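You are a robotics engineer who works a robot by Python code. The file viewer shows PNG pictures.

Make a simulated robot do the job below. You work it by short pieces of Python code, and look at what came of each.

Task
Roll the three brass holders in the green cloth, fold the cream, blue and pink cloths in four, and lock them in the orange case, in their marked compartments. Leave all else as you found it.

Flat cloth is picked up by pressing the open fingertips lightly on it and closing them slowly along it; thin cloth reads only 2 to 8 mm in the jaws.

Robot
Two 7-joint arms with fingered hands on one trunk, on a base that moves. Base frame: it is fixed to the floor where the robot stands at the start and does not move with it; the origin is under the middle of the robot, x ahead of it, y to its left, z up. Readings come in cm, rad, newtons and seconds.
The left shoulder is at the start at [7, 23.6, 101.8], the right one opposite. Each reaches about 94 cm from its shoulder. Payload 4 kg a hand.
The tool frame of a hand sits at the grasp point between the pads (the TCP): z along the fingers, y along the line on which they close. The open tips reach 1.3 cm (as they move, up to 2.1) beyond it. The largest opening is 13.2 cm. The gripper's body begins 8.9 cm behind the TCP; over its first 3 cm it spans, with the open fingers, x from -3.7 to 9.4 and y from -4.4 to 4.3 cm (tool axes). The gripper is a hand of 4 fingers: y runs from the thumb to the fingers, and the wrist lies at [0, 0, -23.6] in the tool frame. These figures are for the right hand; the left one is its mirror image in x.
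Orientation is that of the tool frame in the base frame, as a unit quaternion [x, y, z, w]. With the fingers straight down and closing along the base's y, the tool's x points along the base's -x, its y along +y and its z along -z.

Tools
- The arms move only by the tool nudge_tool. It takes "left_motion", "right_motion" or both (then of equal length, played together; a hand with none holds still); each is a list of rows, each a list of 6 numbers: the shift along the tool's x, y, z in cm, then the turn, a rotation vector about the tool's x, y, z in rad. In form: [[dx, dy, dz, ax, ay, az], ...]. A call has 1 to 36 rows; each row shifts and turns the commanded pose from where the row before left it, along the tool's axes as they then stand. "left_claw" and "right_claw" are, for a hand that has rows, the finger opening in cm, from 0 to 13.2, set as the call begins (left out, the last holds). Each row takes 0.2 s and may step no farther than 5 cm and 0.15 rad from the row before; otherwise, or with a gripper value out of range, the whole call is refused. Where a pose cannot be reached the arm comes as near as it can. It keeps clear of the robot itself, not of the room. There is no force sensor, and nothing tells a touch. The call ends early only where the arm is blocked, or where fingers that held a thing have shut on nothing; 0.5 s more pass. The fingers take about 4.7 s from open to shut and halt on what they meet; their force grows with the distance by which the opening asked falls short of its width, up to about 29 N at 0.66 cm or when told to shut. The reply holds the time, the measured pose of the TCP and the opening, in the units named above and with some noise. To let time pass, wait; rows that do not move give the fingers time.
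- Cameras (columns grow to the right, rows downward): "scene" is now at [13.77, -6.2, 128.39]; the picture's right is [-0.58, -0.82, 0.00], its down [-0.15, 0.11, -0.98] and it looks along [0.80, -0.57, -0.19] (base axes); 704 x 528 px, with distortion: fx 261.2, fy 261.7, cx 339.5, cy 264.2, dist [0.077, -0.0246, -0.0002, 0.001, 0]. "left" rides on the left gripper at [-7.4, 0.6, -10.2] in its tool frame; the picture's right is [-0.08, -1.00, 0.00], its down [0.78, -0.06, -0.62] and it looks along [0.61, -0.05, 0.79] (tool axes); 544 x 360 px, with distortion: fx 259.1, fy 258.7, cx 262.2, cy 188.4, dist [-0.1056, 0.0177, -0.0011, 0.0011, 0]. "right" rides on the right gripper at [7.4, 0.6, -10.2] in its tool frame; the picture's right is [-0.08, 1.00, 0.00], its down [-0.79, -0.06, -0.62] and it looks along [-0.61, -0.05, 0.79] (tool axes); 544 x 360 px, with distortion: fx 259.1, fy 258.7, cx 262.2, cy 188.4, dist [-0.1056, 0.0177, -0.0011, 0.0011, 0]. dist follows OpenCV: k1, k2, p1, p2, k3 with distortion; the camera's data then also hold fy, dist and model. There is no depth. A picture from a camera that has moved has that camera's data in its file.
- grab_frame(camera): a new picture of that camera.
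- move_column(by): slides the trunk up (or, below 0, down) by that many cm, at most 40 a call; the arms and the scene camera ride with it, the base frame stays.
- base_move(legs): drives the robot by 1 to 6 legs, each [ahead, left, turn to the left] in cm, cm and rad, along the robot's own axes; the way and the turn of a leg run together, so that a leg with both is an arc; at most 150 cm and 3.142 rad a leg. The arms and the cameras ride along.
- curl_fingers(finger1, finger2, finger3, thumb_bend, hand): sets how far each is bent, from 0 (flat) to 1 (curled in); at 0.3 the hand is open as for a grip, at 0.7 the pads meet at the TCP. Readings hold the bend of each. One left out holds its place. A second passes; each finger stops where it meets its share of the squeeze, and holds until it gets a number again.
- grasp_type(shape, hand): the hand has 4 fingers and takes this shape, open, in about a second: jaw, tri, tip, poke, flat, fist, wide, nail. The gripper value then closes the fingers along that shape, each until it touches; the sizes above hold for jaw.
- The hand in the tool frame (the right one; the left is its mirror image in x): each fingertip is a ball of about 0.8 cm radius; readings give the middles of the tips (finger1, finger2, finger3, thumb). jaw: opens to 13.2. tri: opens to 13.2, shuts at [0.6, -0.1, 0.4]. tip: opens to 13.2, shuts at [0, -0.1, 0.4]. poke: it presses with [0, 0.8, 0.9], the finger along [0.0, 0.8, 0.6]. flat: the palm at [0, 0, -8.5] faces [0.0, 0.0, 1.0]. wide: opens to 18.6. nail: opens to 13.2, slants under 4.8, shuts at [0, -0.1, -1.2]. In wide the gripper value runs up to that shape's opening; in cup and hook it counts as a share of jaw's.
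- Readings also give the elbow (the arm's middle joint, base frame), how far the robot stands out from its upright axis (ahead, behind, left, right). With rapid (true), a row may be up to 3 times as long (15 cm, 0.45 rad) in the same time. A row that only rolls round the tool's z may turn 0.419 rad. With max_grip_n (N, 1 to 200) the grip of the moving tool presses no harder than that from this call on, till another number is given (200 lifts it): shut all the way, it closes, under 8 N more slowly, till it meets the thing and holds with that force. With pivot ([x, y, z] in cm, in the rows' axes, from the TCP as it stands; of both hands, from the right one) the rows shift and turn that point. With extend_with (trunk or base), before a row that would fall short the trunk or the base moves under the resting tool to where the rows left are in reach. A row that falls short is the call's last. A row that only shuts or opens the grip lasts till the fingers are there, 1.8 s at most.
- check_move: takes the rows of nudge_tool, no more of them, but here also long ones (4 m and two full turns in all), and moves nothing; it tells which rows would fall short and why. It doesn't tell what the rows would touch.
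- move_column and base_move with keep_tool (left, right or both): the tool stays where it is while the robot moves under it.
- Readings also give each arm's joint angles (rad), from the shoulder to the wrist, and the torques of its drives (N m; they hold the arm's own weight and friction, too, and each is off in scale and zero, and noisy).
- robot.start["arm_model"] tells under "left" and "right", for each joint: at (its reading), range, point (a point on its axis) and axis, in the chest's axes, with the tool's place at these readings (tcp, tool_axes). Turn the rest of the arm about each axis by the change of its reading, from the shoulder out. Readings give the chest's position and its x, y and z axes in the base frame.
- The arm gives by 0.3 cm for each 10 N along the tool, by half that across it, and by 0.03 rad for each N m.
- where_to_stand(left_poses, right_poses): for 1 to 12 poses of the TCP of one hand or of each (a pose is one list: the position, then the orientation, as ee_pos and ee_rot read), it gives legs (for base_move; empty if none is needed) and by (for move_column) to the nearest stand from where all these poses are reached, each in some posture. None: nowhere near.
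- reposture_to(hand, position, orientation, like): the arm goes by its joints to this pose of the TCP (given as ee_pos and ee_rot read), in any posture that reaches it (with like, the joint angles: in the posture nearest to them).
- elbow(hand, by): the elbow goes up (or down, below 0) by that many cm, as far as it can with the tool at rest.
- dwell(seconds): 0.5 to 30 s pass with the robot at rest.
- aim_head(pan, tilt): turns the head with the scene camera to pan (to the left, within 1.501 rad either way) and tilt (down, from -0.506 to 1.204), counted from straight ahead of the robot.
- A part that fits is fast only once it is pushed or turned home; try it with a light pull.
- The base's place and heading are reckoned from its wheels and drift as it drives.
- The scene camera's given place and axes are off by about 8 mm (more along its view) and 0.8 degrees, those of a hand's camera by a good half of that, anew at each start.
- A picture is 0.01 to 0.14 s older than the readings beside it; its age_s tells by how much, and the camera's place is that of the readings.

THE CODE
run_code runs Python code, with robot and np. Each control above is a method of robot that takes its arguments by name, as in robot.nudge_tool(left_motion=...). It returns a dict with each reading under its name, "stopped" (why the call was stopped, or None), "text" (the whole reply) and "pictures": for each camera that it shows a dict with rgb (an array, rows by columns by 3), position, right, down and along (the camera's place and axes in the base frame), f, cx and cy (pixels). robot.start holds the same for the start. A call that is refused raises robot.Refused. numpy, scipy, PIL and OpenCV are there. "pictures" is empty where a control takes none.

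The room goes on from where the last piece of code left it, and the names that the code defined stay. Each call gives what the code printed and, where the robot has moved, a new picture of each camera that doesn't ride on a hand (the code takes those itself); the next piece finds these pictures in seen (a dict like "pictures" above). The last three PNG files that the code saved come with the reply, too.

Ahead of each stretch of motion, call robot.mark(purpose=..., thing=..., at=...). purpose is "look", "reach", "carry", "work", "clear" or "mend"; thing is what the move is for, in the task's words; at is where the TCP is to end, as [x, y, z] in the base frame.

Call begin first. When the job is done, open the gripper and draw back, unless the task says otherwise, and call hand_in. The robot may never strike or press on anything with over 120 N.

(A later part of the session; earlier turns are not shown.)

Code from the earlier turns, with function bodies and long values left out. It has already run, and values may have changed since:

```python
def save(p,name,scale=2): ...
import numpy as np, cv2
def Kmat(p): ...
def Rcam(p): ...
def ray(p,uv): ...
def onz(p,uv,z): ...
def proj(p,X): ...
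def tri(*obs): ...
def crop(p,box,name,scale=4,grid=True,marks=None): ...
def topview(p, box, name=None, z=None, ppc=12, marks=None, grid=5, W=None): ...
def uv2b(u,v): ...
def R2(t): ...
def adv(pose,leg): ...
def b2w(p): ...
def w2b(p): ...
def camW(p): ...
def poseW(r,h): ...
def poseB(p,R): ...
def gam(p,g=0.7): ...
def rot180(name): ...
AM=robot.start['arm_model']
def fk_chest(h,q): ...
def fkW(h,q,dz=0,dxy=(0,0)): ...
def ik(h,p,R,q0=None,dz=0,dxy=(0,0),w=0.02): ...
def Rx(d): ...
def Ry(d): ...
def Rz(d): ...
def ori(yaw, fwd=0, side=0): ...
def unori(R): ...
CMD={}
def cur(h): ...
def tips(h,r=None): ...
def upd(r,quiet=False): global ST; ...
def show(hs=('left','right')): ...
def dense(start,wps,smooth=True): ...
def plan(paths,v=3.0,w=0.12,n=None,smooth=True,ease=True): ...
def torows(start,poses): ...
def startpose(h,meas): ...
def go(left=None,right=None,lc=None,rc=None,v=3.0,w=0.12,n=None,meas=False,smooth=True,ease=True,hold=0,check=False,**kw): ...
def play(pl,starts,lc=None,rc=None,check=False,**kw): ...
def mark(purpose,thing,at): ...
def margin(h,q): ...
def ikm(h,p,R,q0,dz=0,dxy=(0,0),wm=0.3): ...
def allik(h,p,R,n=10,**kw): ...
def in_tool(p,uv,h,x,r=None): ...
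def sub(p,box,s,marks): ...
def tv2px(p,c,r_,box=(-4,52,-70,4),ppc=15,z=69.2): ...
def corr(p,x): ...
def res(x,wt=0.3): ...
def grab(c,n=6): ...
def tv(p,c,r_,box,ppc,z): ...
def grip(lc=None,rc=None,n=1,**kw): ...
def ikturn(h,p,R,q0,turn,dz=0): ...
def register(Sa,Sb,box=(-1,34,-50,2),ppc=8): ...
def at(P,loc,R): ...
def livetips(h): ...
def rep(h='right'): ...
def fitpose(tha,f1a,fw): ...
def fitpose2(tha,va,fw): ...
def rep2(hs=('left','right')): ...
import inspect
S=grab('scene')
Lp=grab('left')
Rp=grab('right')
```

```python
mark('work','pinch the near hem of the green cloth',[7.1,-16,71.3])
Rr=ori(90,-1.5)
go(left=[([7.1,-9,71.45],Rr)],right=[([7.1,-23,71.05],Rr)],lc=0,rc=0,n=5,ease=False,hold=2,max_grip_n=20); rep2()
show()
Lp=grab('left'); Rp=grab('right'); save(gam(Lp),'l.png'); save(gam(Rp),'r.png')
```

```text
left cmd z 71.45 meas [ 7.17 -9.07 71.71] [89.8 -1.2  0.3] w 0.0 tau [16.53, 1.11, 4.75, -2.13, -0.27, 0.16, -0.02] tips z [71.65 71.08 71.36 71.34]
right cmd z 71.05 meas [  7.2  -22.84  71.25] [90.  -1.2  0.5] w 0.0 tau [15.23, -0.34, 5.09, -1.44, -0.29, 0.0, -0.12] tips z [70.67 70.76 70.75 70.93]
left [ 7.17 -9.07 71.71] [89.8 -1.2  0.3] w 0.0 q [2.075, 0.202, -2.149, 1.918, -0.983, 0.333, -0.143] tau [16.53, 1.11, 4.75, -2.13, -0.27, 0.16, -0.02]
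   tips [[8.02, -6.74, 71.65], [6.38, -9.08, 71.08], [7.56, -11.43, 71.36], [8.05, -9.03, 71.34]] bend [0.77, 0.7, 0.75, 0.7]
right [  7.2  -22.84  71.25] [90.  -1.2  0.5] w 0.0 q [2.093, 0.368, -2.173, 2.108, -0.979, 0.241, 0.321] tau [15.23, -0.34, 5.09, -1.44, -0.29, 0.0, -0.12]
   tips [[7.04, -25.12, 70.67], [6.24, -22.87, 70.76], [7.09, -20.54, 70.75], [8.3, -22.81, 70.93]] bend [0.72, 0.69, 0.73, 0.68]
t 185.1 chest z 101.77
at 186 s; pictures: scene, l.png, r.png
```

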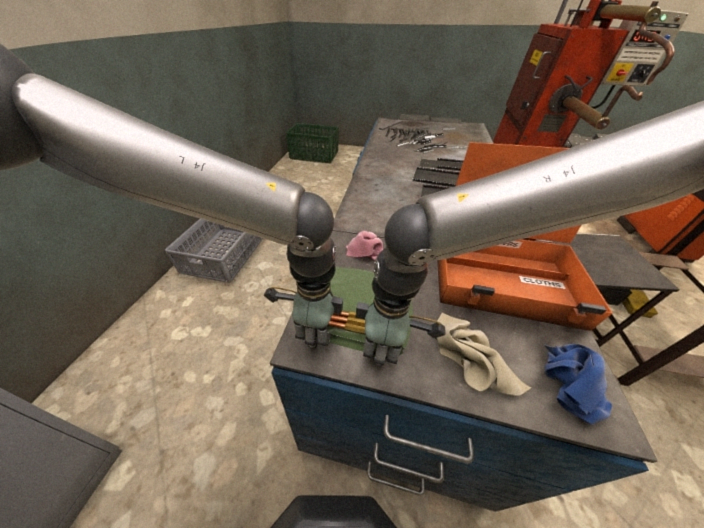

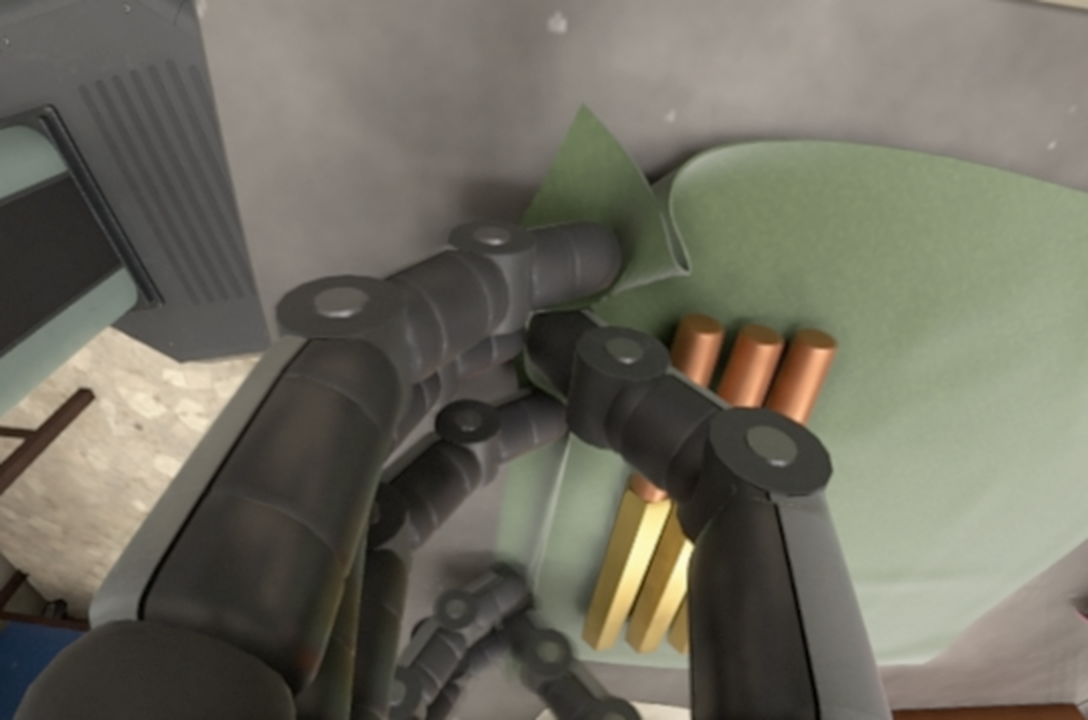

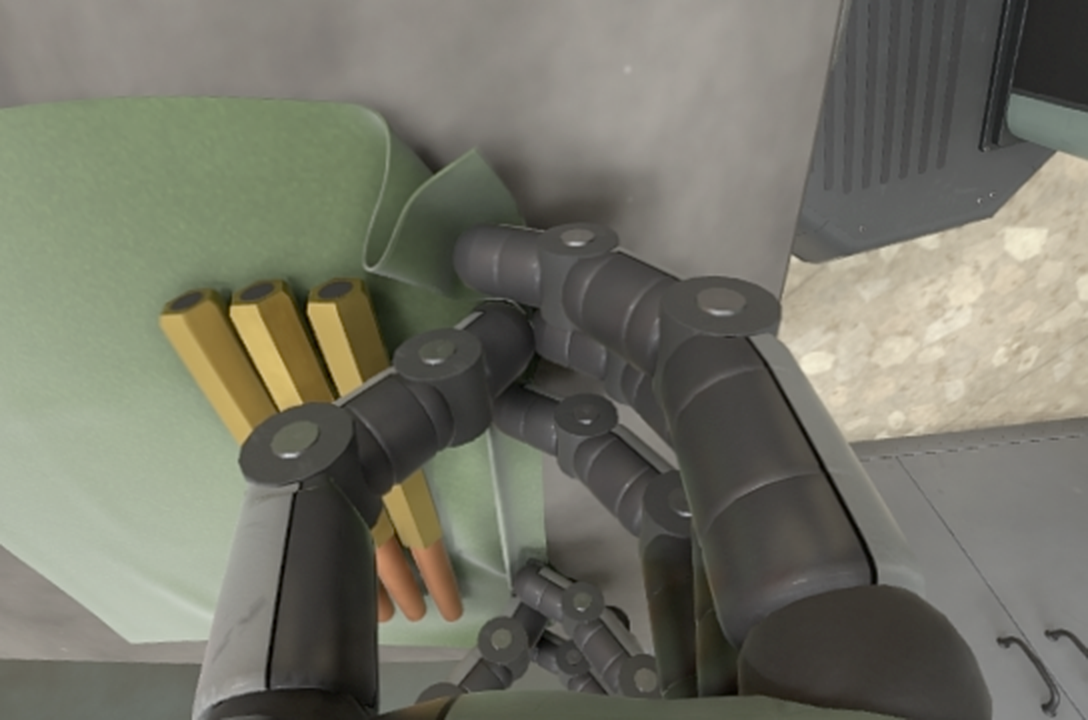

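```python
mark('work','roll the green cloth over the brass holders',[11,-16,75])
go(left=[([7.5,-9,73.2],Rr),([9,-9,74.6],ori(90,-4))],right=[([7.5,-23,72.85],Rr),([9,-23,74.25],ori(90,-4))],v=1.2); show()
Lp=grab('left'); Rp=grab('right'); save(gam(Lp),'l.png'); save(gam(Rp),'r.png')
S=grab('scene'); crop(S,(260,250,440,400),'s.png',6)
```

```text
left [ 8.97 -9.16 74.58] [89.5 -3.8  0. ] w 0.0 q [2.108, 0.183, -2.133, 1.819, -1.023, 0.466, -0.215] tau [19.99, 2.4, 6.28, -3.04, -0.86, -0.14, 0.1]
   tips [[9.95, -6.91, 74.5], [8.15, -9.17, 73.98], [9.44, -11.45, 74.39], [9.73, -9.16, 74.11]] bend [0.77, 0.69, 0.75, 0.7]
right [  9.07 -22.87  74.27] [89.9 -4.   0.3] w 0.0 q [2.136, 0.391, -2.155, 2.028, -1.014, 0.384, 0.237] tau [17.78, -0.24, 5.87, -2.05, -0.8, 0.22, -0.05]
   tips [[9.68, -25.17, 74.09], [8.09, -22.91, 73.83], [9.47, -20.65, 74.03], [9.68, -22.89, 74.03]] bend [0.76, 0.69, 0.75, 0.72]
t 187.5 chest z 101.77
at 188 s; pictures: scene, l.png, r.png, s.png
```

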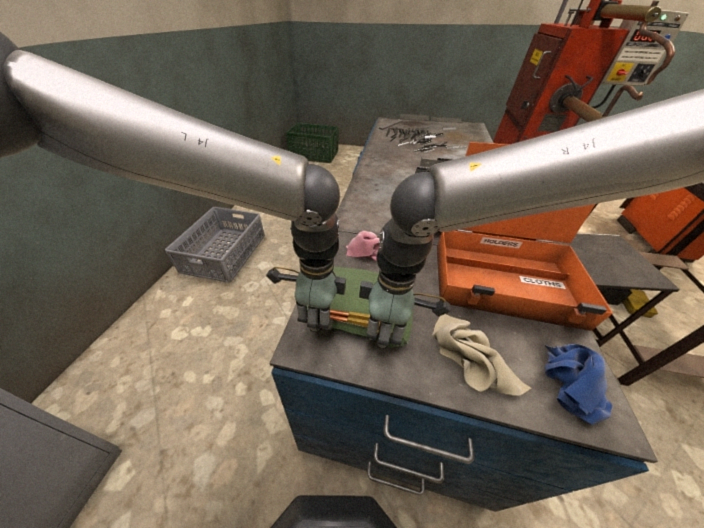

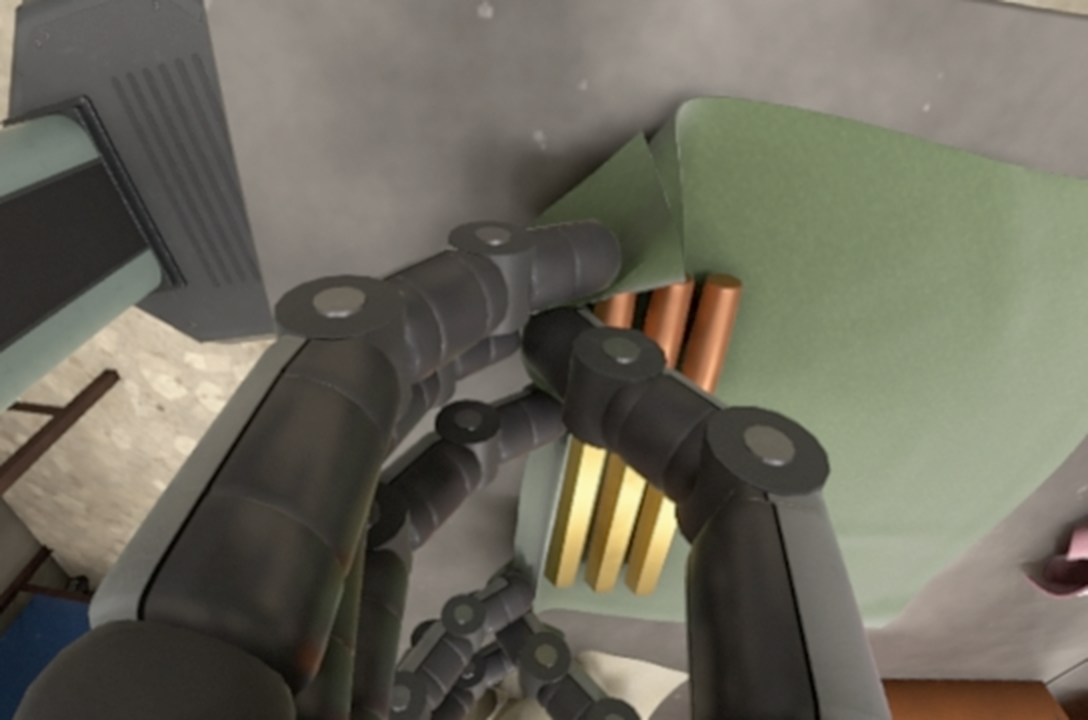

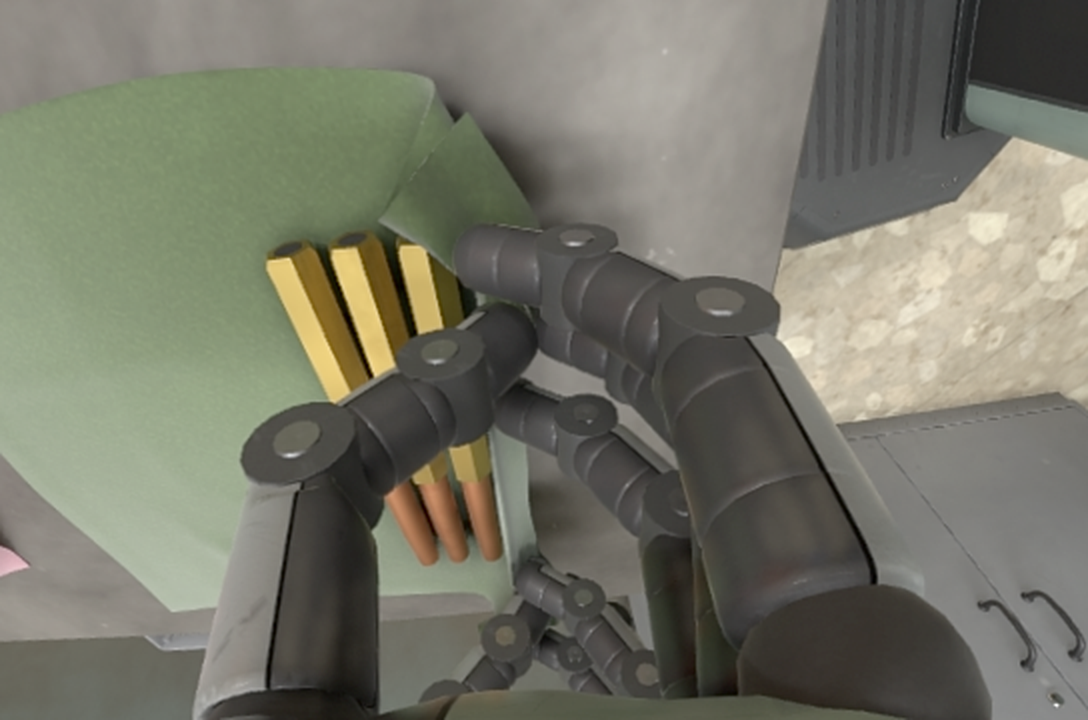

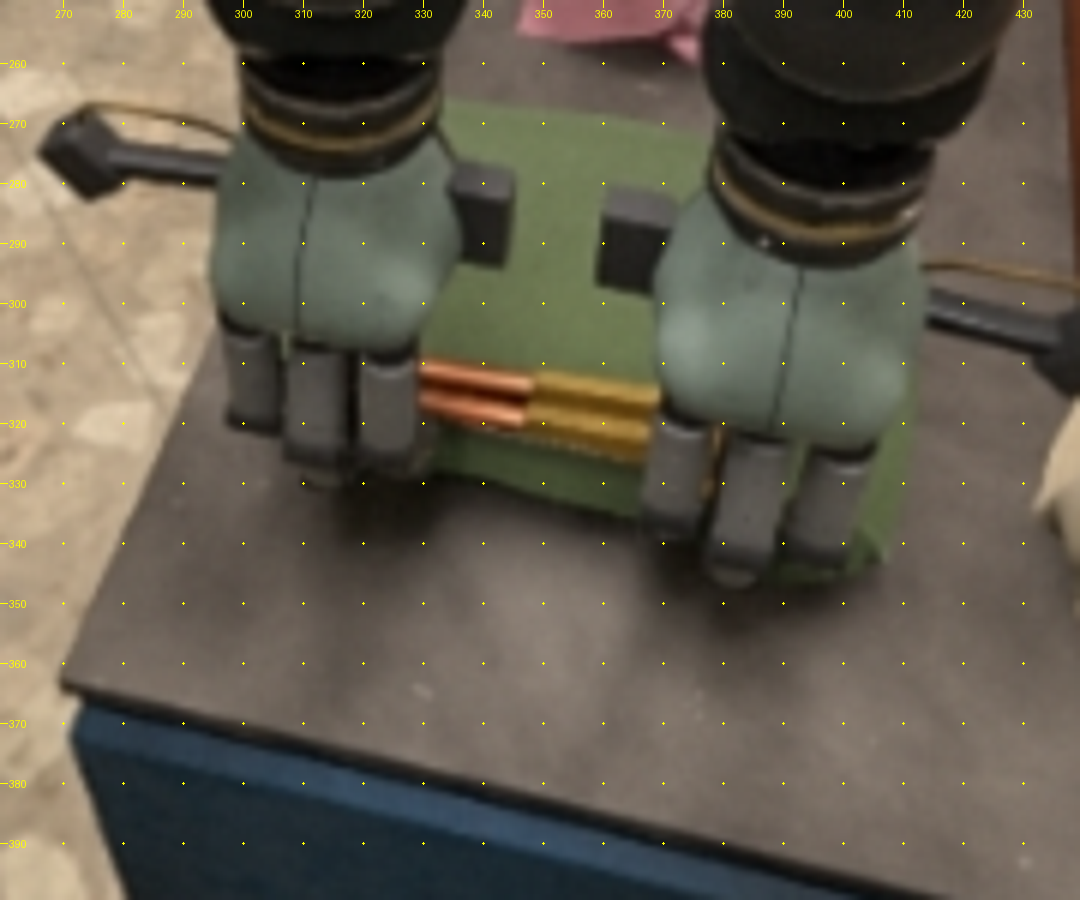

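```python
mark('work','roll the green cloth over the brass holders',[16,-16,74.2])
go(left=[([11.5,-9,75.2],ori(90,-6)),([14,-9,74.9],ori(90,-7)),([16,-9,74.4],ori(90,-8))],right=[([11.5,-23,74.85],ori(90,-6)),([14,-23,74.55],ori(90,-7)),([16,-23,74.05],ori(90,-8))],v=1.0); show()
Lp=grab('left'); Rp=grab('right'); save(gam(Lp),'l.png'); save(gam(Rp),'r.png')
S=grab('scene'); crop(S,(260,230,440,380),'s.png',6)
```

```text
left [16.   -9.23 74.4 ] [89.4 -8.   0.1] w 0.0 q [2.058, 0.009, -2.248, 1.426, -1.031, 0.698, -0.426] tau [22.06, 3.66, 4.5, -4.62, -1.02, -0.43, 0.05]
   tips [[16.99, -6.98, 74.25], [15.14, -9.24, 73.86], [16.45, -11.52, 74.17], [16.73, -9.22, 73.87]] bend [0.77, 0.69, 0.75, 0.7]
right [ 16.01 -22.93  74.11] [89.8 -8.1  0.5] w 0.0 q [2.098, 0.34, -2.241, 1.731, -1.014, 0.552, 0.005] tau [19.41, 1.13, 5.57, -2.73, -0.98, 0.25, -0.08]
   tips [[16.6, -25.23, 73.88], [15.0, -22.96, 73.74], [16.4, -20.71, 73.85], [16.6, -22.95, 73.82]] bend [0.76, 0.69, 0.75, 0.72]
t 189.7 chest z 101.76
at 191 s; pictures: scene, l.png, r.png, s.png
```

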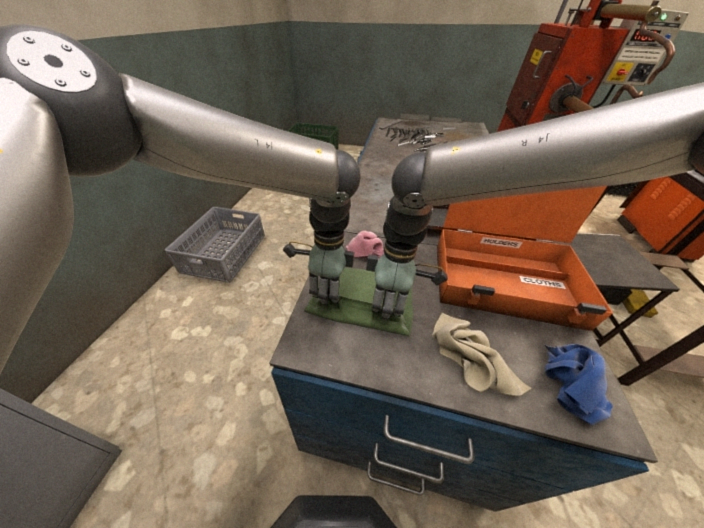

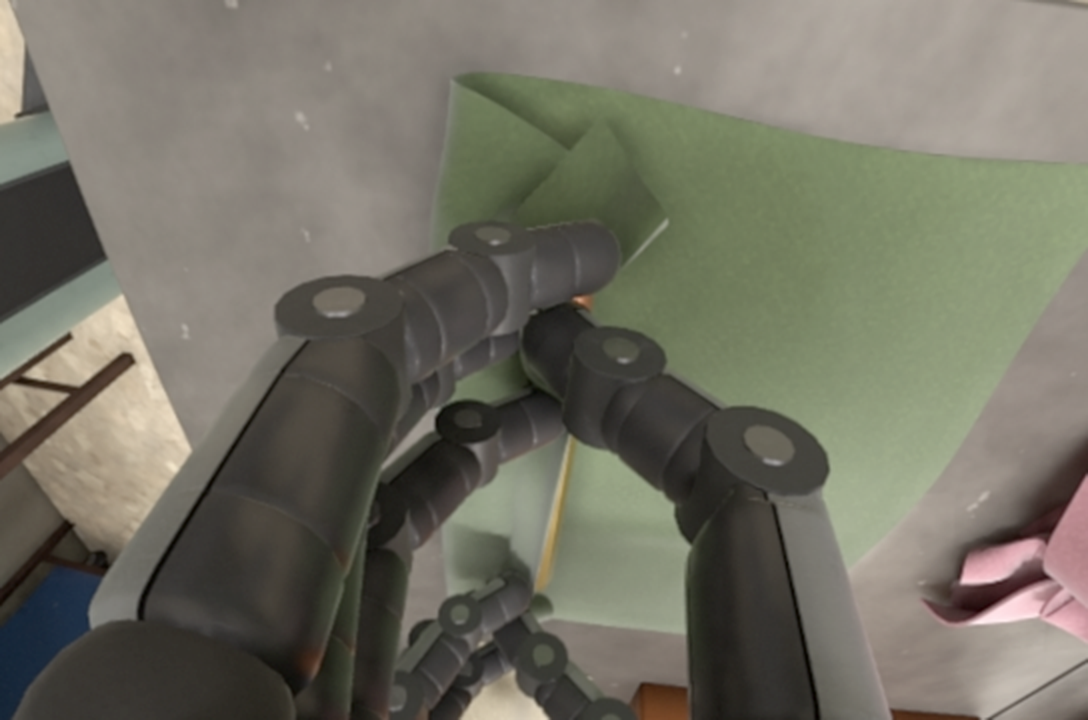

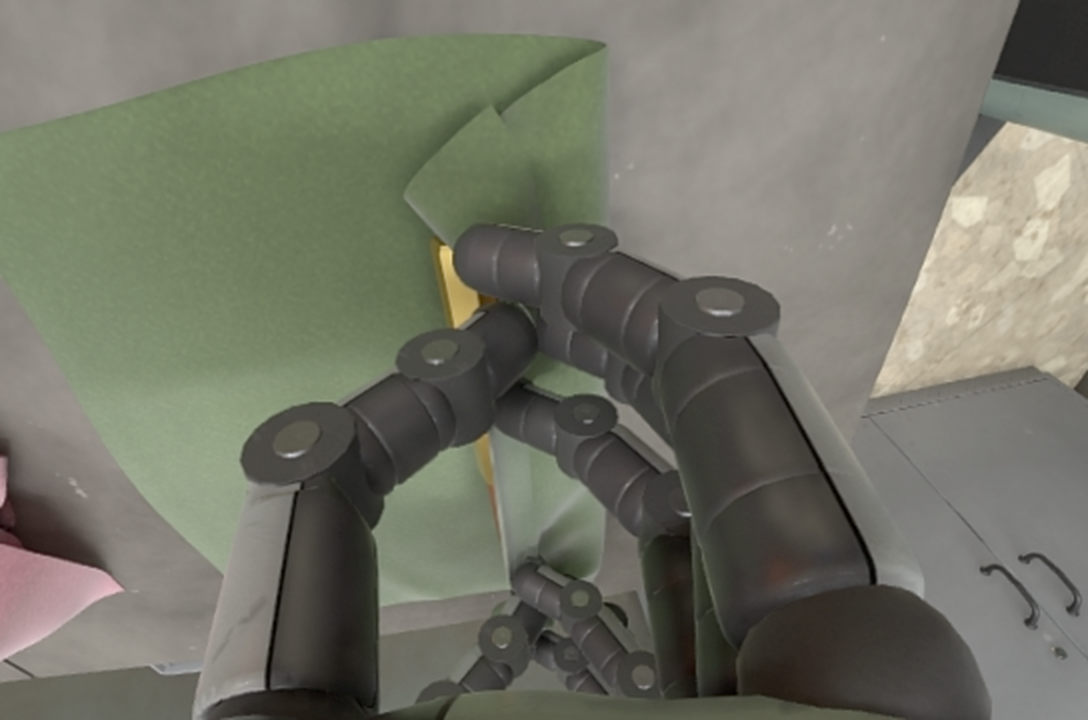

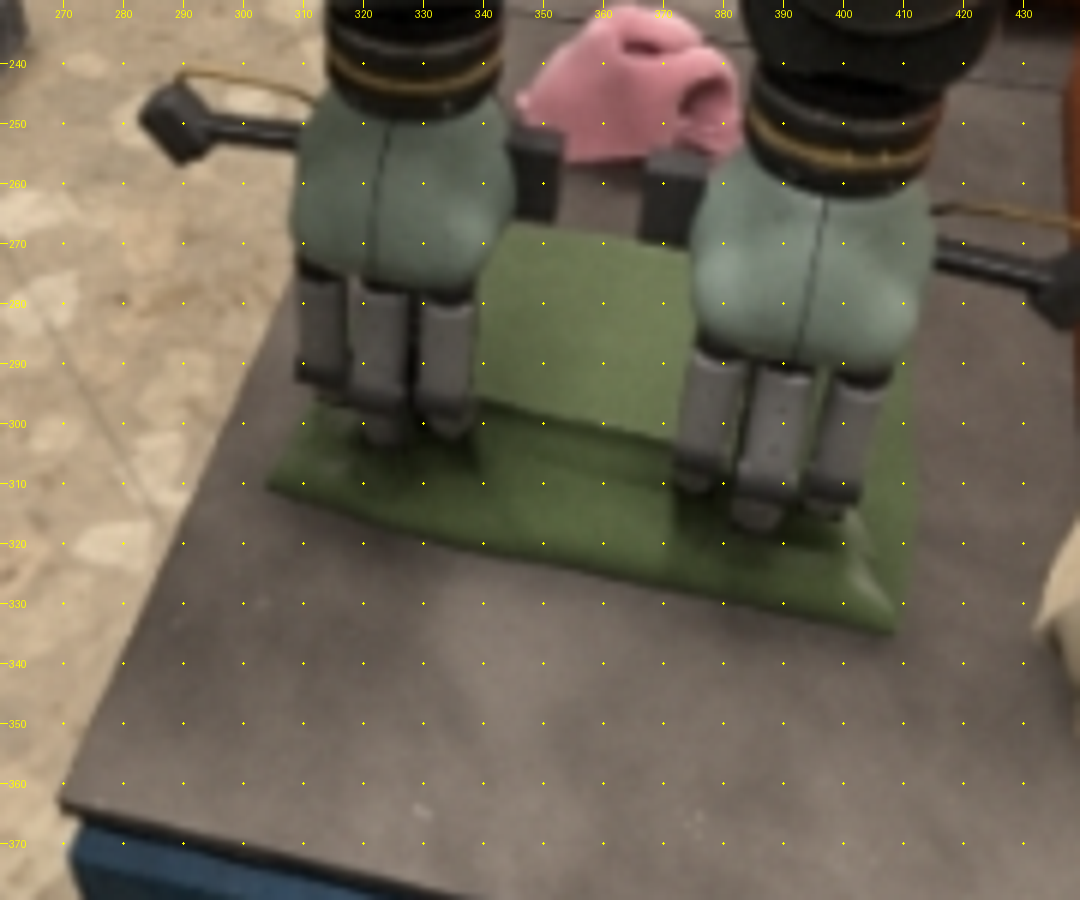

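```python
h2=lambda u,v:(u/2-.25,v/2-.25)
print('fold L',[onz(Lp,h2(*u),70.6).round(1) for u in [(452,80),(433,220),(443,520)]])
print('fold R',[onz(Rp,h2(*u),70.6).round(1) for u in [(606,45),(608,210),(604,500)]])
print('far holder edge',onz(Rp,h2(433,242),70.7),onz(Rp,h2(478,470),70.7),onz(Lp,h2(592,300),70.6),onz(Lp,h2(546,588),70.7))
print('far hem',onz(Lp,h2(1080,260),70),onz(Lp,h2(850,568),70),onz(Rp,h2(10,275),70),onz(Rp,h2(220,575),70))
topview(S,(0,40,-36,4),'t.png',z=70.3,ppc=20)
```

```text
fold L [array([13.2, -4.2, 70.6]), array([12.6, -7.9, 70.6]), array([ 12.6, -21.8,  70.6])]
fold R [array([ 13.1, -28.8,  70.6]), array([ 13. , -24.6,  70.6]), array([ 12.9, -11.5,  70.6])]
far holder edge [ 17.96 -24.41  70.7 ] [ 18.01 -14.92  70.7 ] [17.51 -9.81 70.6 ] [ 17.68 -25.86  70.7 ]
far hem [31.22 -6.54 70.  ] [ 31.26 -21.79  70.  ] [ 30.44 -25.26  70.  ] [31.21 -9.44 70.  ]
at 191 s; pictures: t.png
```

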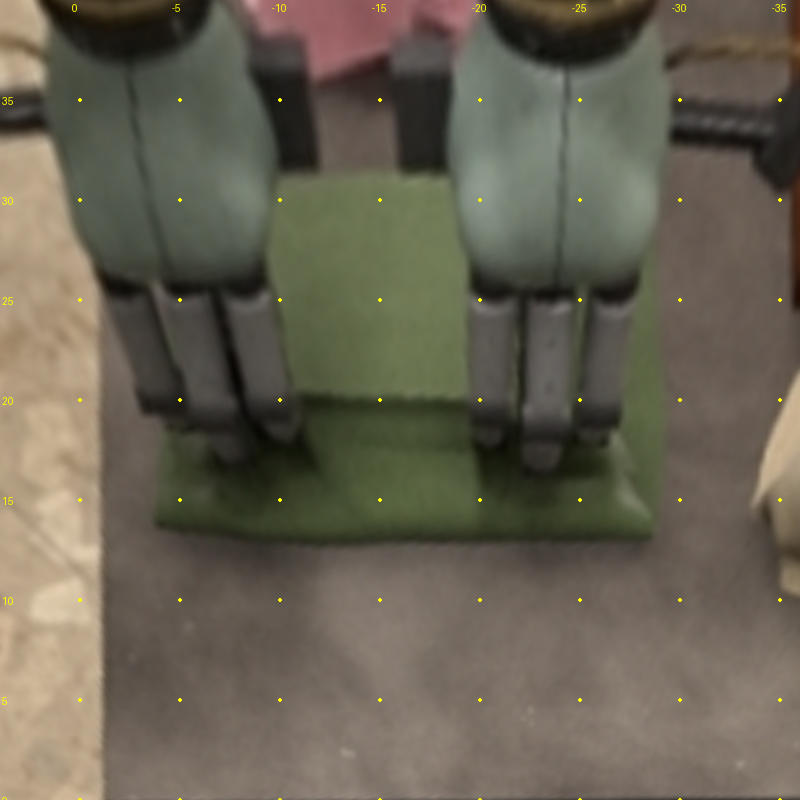

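```python
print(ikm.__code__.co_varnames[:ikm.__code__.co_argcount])
for f in (-1.5,0,3,6):
    for h,y,z in (('left',-9,71.5),('right',-23,71.1)):
        q,e=ik(h,np.array([28.7,y,z]),ori(90,f)); print(f,h,q.round(2),round(e,3))
print(AM['left']['range'])
go(left=[([22,-9,73.5],ori(90,-2)),([28.7,-9,71.5],ori(90,0))],right=[([22,-23,73.2],ori(90,-2)),([28.7,-23,71.1],ori(90,0))],check=True);
```

```text
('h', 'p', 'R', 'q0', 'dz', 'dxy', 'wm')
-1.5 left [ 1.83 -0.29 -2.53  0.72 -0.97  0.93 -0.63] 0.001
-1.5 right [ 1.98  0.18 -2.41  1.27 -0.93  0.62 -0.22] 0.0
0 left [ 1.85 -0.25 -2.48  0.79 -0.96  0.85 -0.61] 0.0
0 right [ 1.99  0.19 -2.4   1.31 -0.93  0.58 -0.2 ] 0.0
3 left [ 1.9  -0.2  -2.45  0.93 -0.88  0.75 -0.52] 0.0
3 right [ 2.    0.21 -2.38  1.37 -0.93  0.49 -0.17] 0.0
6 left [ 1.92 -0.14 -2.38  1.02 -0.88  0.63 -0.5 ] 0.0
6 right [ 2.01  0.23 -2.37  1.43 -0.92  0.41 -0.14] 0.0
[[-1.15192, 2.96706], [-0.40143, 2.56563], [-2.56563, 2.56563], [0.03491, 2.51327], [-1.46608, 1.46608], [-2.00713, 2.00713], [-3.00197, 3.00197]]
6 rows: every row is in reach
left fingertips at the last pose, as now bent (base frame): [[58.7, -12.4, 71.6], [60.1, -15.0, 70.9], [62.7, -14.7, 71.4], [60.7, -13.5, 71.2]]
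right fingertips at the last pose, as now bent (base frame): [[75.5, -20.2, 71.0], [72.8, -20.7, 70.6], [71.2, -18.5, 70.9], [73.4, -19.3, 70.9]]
at 191 s; pictures: scene
```

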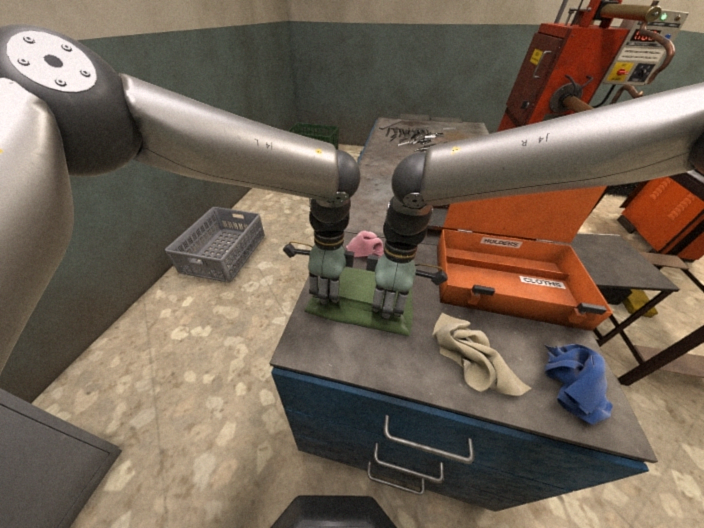

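```python
mark('work','lay the near flap of the green cloth over the holders',[17.1,-16,73.3])
go(left=[([17.1,-9,73.5],ori(90,-6))],right=[([17.1,-23,73.15],ori(90,-6))],n=2)
mark('reach','far hem of the green cloth',[28.5,-16,72.2])
go(left=[([18.4,-9,73.45],ori(90,-5),0.25),([22.5,-9,73.2],ori(90,-2),0.9),([26,-9,73.0],ori(90,-1),1.5),([28.5,-9,72.5],ori(90,-1),1.2)],
   right=[([18.4,-23,73.1],ori(90,-5),0.25),([22.5,-23,72.85],ori(90,-2),0.9),([26,-23,72.7],ori(90,-1),1.5),([28.5,-23,72.15],ori(90,-1),1.2)],lc=2.6,rc=2.6,ease=False); show()
Lp=grab('left'); Rp=grab('right'); save(gam(Lp),'l.png'); save(gam(Rp),'r.png')
S=grab('scene'); crop(S,(280,220,440,360),'s.png',6)
```

```text
left [28.54 -9.02 72.6 ] [89.8 -1.   0.3] w 2.69 q [1.892, -0.253, -2.503, 0.82, -0.935, 0.895, -0.588] tau [25.16, 2.78, 3.41, -6.07, 0.06, 0.12, 0.01]
   tips [[26.43, -6.7, 72.1], [26.4, -9.02, 72.08], [26.44, -11.31, 72.17], [30.79, -9.0, 72.26]] bend [0.62, 0.62, 0.62, 0.61]
right [ 28.57 -23.06  72.15] [89.9 -1.   0.4] w 2.62 q [1.941, 0.241, -2.246, 1.272, -1.107, 0.525, -0.309] tau [23.55, 0.54, 6.52, -3.27, 0.04, 0.03, -0.09]
   tips [[26.39, -25.35, 71.69], [26.49, -23.04, 71.68], [26.5, -20.76, 71.7], [30.86, -23.05, 71.69]] bend [0.62, 0.62, 0.62, 0.62]
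t 195.6 chest z 101.68
at 196 s; pictures: scene, l.png, r.png, s.png
```

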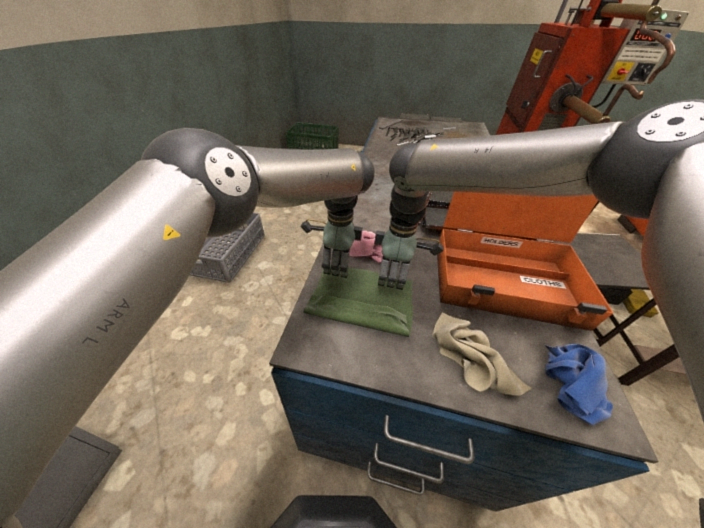

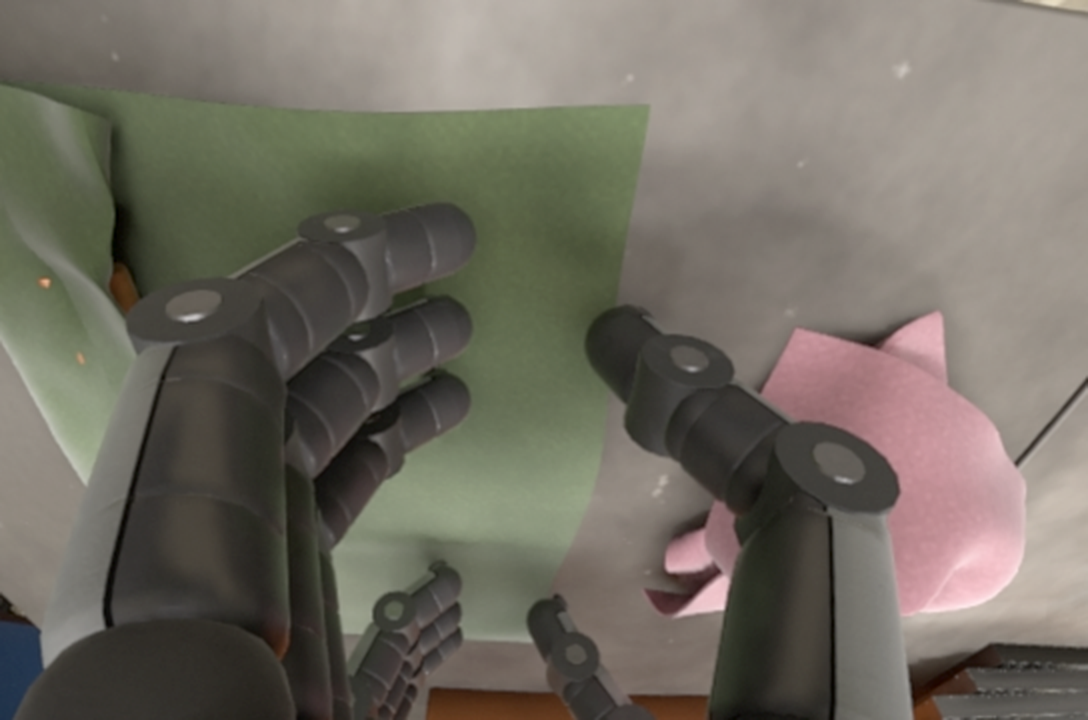

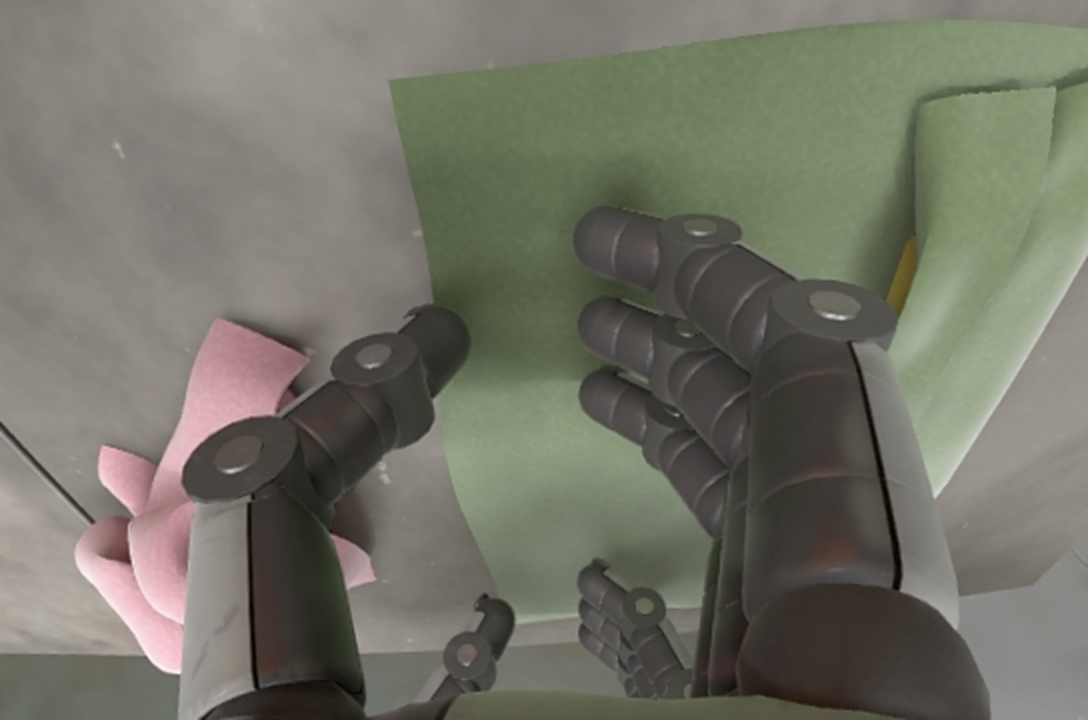

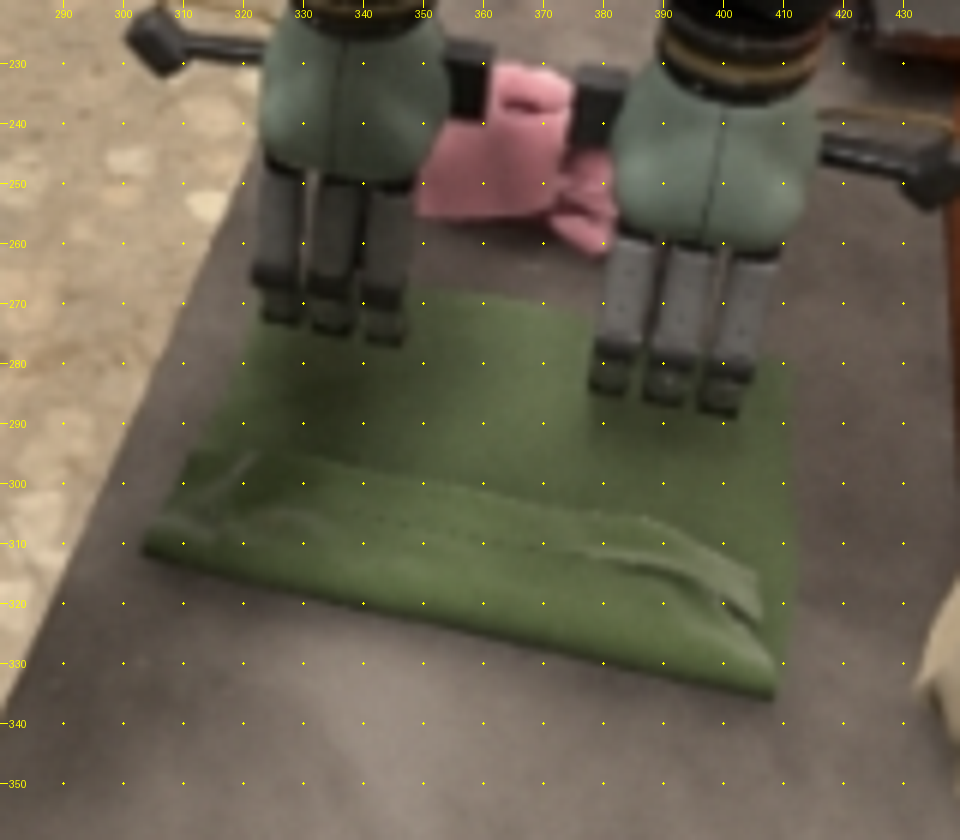

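```python
print('far hem L',[onz(Lp,h2(*u),70.05).round(2) for u in [(648,105),(622,290),(600,460),(560,580)]])
print('far hem R',[onz(Rp,h2(*u),70.05).round(2) for u in [(391,80),(431,290),(445,440),(497,590)]])
Rr=ori(90,-1)
go(left=[([28.35,-9,71.7],Rr)],right=[([28.2,-23,71.3],Rr)],n=2); rep2()
```

```text
far hem L [array([30.81, -3.96, 70.05]), array([31.07, -8.67, 70.05]), array([ 31.57, -15.34,  70.05]), array([ 31.12, -23.25,  70.05])]
far hem R [array([ 30.97, -28.87,  70.05]), array([ 31.03, -23.65,  70.05]), array([ 31.67, -17.89,  70.05]), array([31.07, -7.66, 70.05])]
left cmd z 71.70 meas [28.39 -9.03 71.75] [89.7 -1.   0.3] w 2.69 tau [24.4, 3.37, 3.21, -5.77, 0.09, 0.01, 0.16] tips z [71.25 71.23 71.32 71.41]
right cmd z 71.30 meas [ 28.3  -23.03  71.37] [89.9 -0.9  0.4] w 2.62 tau [21.08, -0.64, 5.76, -2.94, 0.14, 0.06, -0.09] tips z [70.91 70.89 70.92 70.98]
at 196 s; pictures: scene
```

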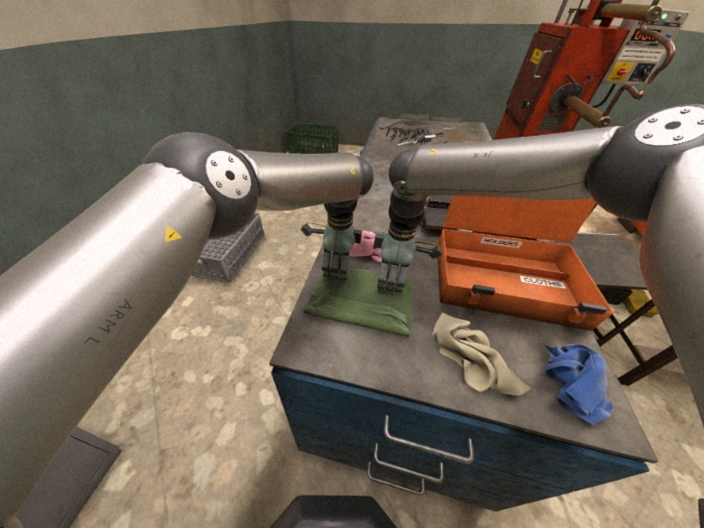

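```python
go(left=[([28.35,-9,71.42],Rr)],right=[([28.2,-23,71.17],Rr)],n=1); rep2()
```

```text
left cmd z 71.42 meas [28.32 -9.05 71.52] [89.7 -1.   0.2] w 2.69 tau [24.34, 2.52, 2.67, -5.61, 0.11, 0.06, 0.03] tips z [71.01 71.   71.09 71.18]
right cmd z 71.17 meas [ 28.34 -23.03  71.34] [89.9 -0.8  0.4] w 2.62 tau [20.75, 0.18, 5.57, -2.94, 0.03, 0.11, -0.12] tips z [70.87 70.86 70.89 70.96]
at 197 s; pictures: scene
```

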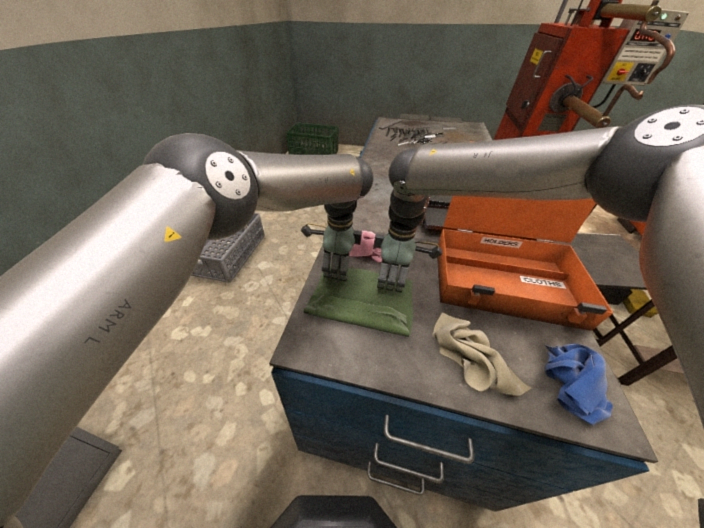

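```python
RL=ori(90,-2.8)
go(left=[([28.35,-9,71.22],RL)],n=1); rep2()
Lp=grab('left'); Rp=grab('right'); save(gam(Lp),'l.png'); save(gam(Rp),'r.png')
```

```text
left cmd z 71.22 meas [28.41 -8.98 71.47] [89.7 -2.4  0.3] w 2.66 tau [21.8, 1.96, 2.61, -5.6, 0.08, 0.25, 0.09] tips z [71.02 71.   71.09 71.02]
right cmd z 71.17 meas [ 28.37 -23.02  71.39] [89.9 -0.8  0.4] w 2.5 tau [20.65, 0.18, 5.74, -2.32, 0.0, 0.19, -0.12] tips z [70.92 70.91 70.94 70.95]
at 198 s; pictures: scene, l.png, r.png
```

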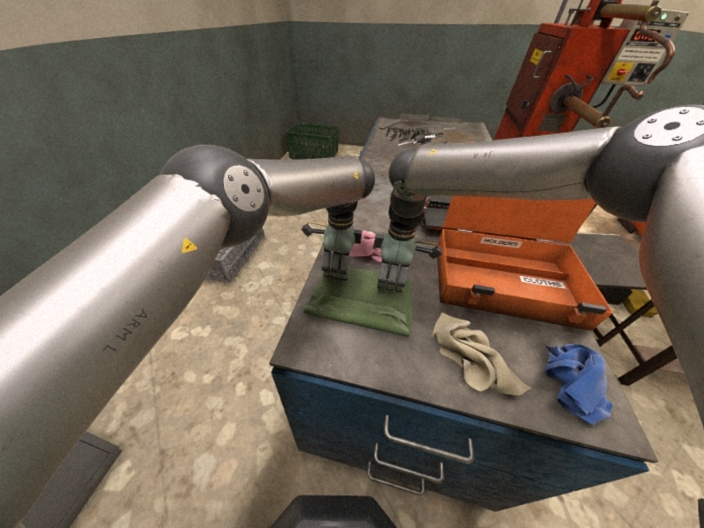

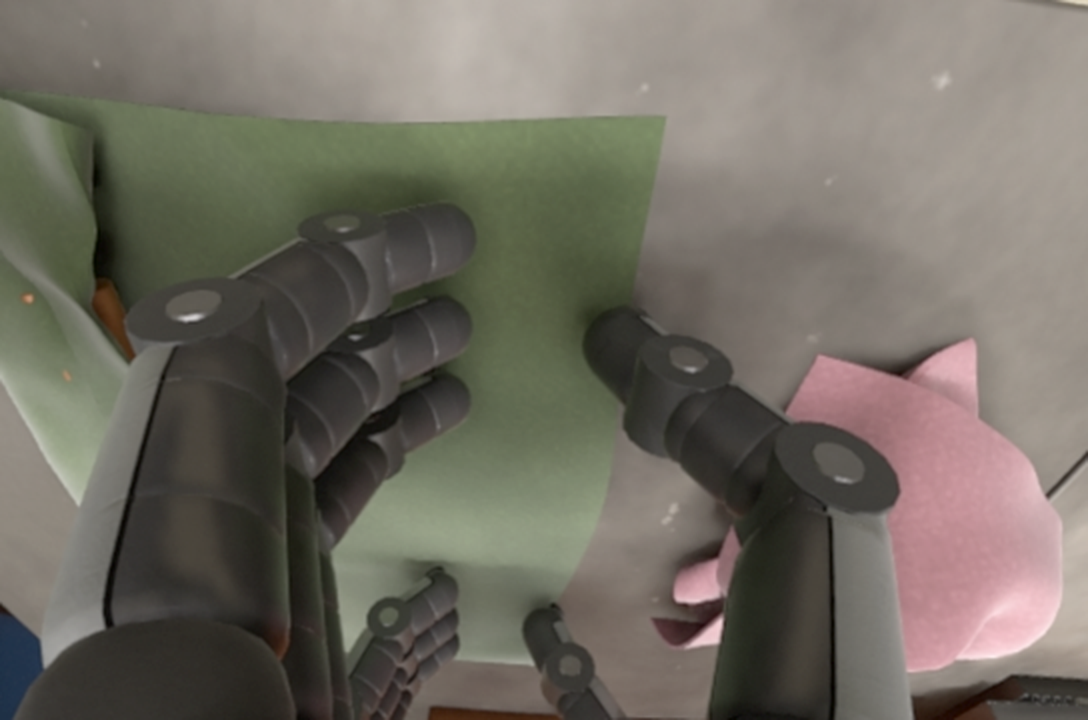

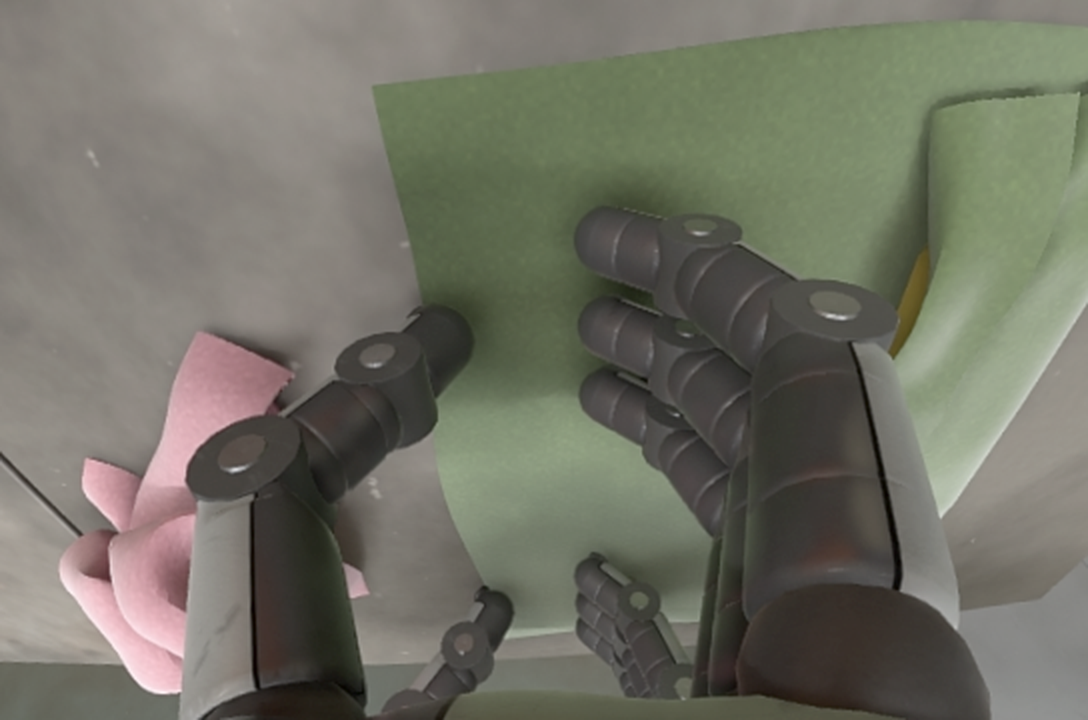

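```python
mark('work','wind the far part of the green cloth round the holders',[24.5,-16,76.5])
go(left=[([27.15,-9,71.27],RL)],right=[([27.0,-23,71.17],Rr)],lc=0,rc=0,n=5,ease=False,hold=2,max_grip_n=20); rep2()
go(left=[([26.6,-9,73.5],ori(90,0)),([24.5,-9,76.6],ori(90,3))],right=[([26.5,-23,73.3],ori(90,0)),([24.5,-23,76.4],ori(90,3))],v=1.3); show()
Lp=grab('left'); Rp=grab('right'); save(gam(Lp),'l.png'); save(gam(Rp),'r.png')
S=grab('scene'); crop(S,(280,220,440,360),'s.png',6)
```

```text
left cmd z 71.27 meas [27.23 -9.13 71.62] [89.7 -2.4  0.2] w 0.0 tau [21.42, 2.04, 1.51, -4.4, -0.3, -0.02, 0.03] tips z [71.39 70.92 71.4  71.38]
right cmd z 71.17 meas [ 27.04 -22.85  71.42] [90.  -1.   0.6] w 0.0 tau [19.99, 0.94, 4.73, -2.34, -0.54, -0.14, -0.12] tips z [71.29 70.75 71.04 71.07]
left [24.46 -8.98 76.7 ] [89.8  3.1  0.4] w 0.0 q [1.998, -0.028, -2.176, 1.19, -1.115, 0.567, -0.569] tau [22.84, 2.04, 5.83, -4.88, 0.09, 0.12, 0.01]
   tips [[24.35, -6.69, 76.27], [23.72, -8.95, 75.93], [24.27, -11.24, 76.16], [25.1, -8.98, 76.41]] bend [0.72, 0.69, 0.72, 0.7]
right [ 24.56 -23.    76.42] [90.   2.8  0.2] w 0.0 q [2.049, 0.335, -2.155, 1.543, -1.154, 0.41, -0.166] tau [20.84, -0.87, 7.14, -3.62, 0.0, 0.03, -0.1]
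   tips [[25.47, -25.33, 76.44], [23.44, -22.99, 75.66], [25.5, -20.69, 76.5], [24.98, -23.06, 76.09]] bend [0.77, 0.67, 0.77, 0.7]
t 201.2 chest z 101.77
at 201 s; pictures: scene, l.png, r.png, s.png
```

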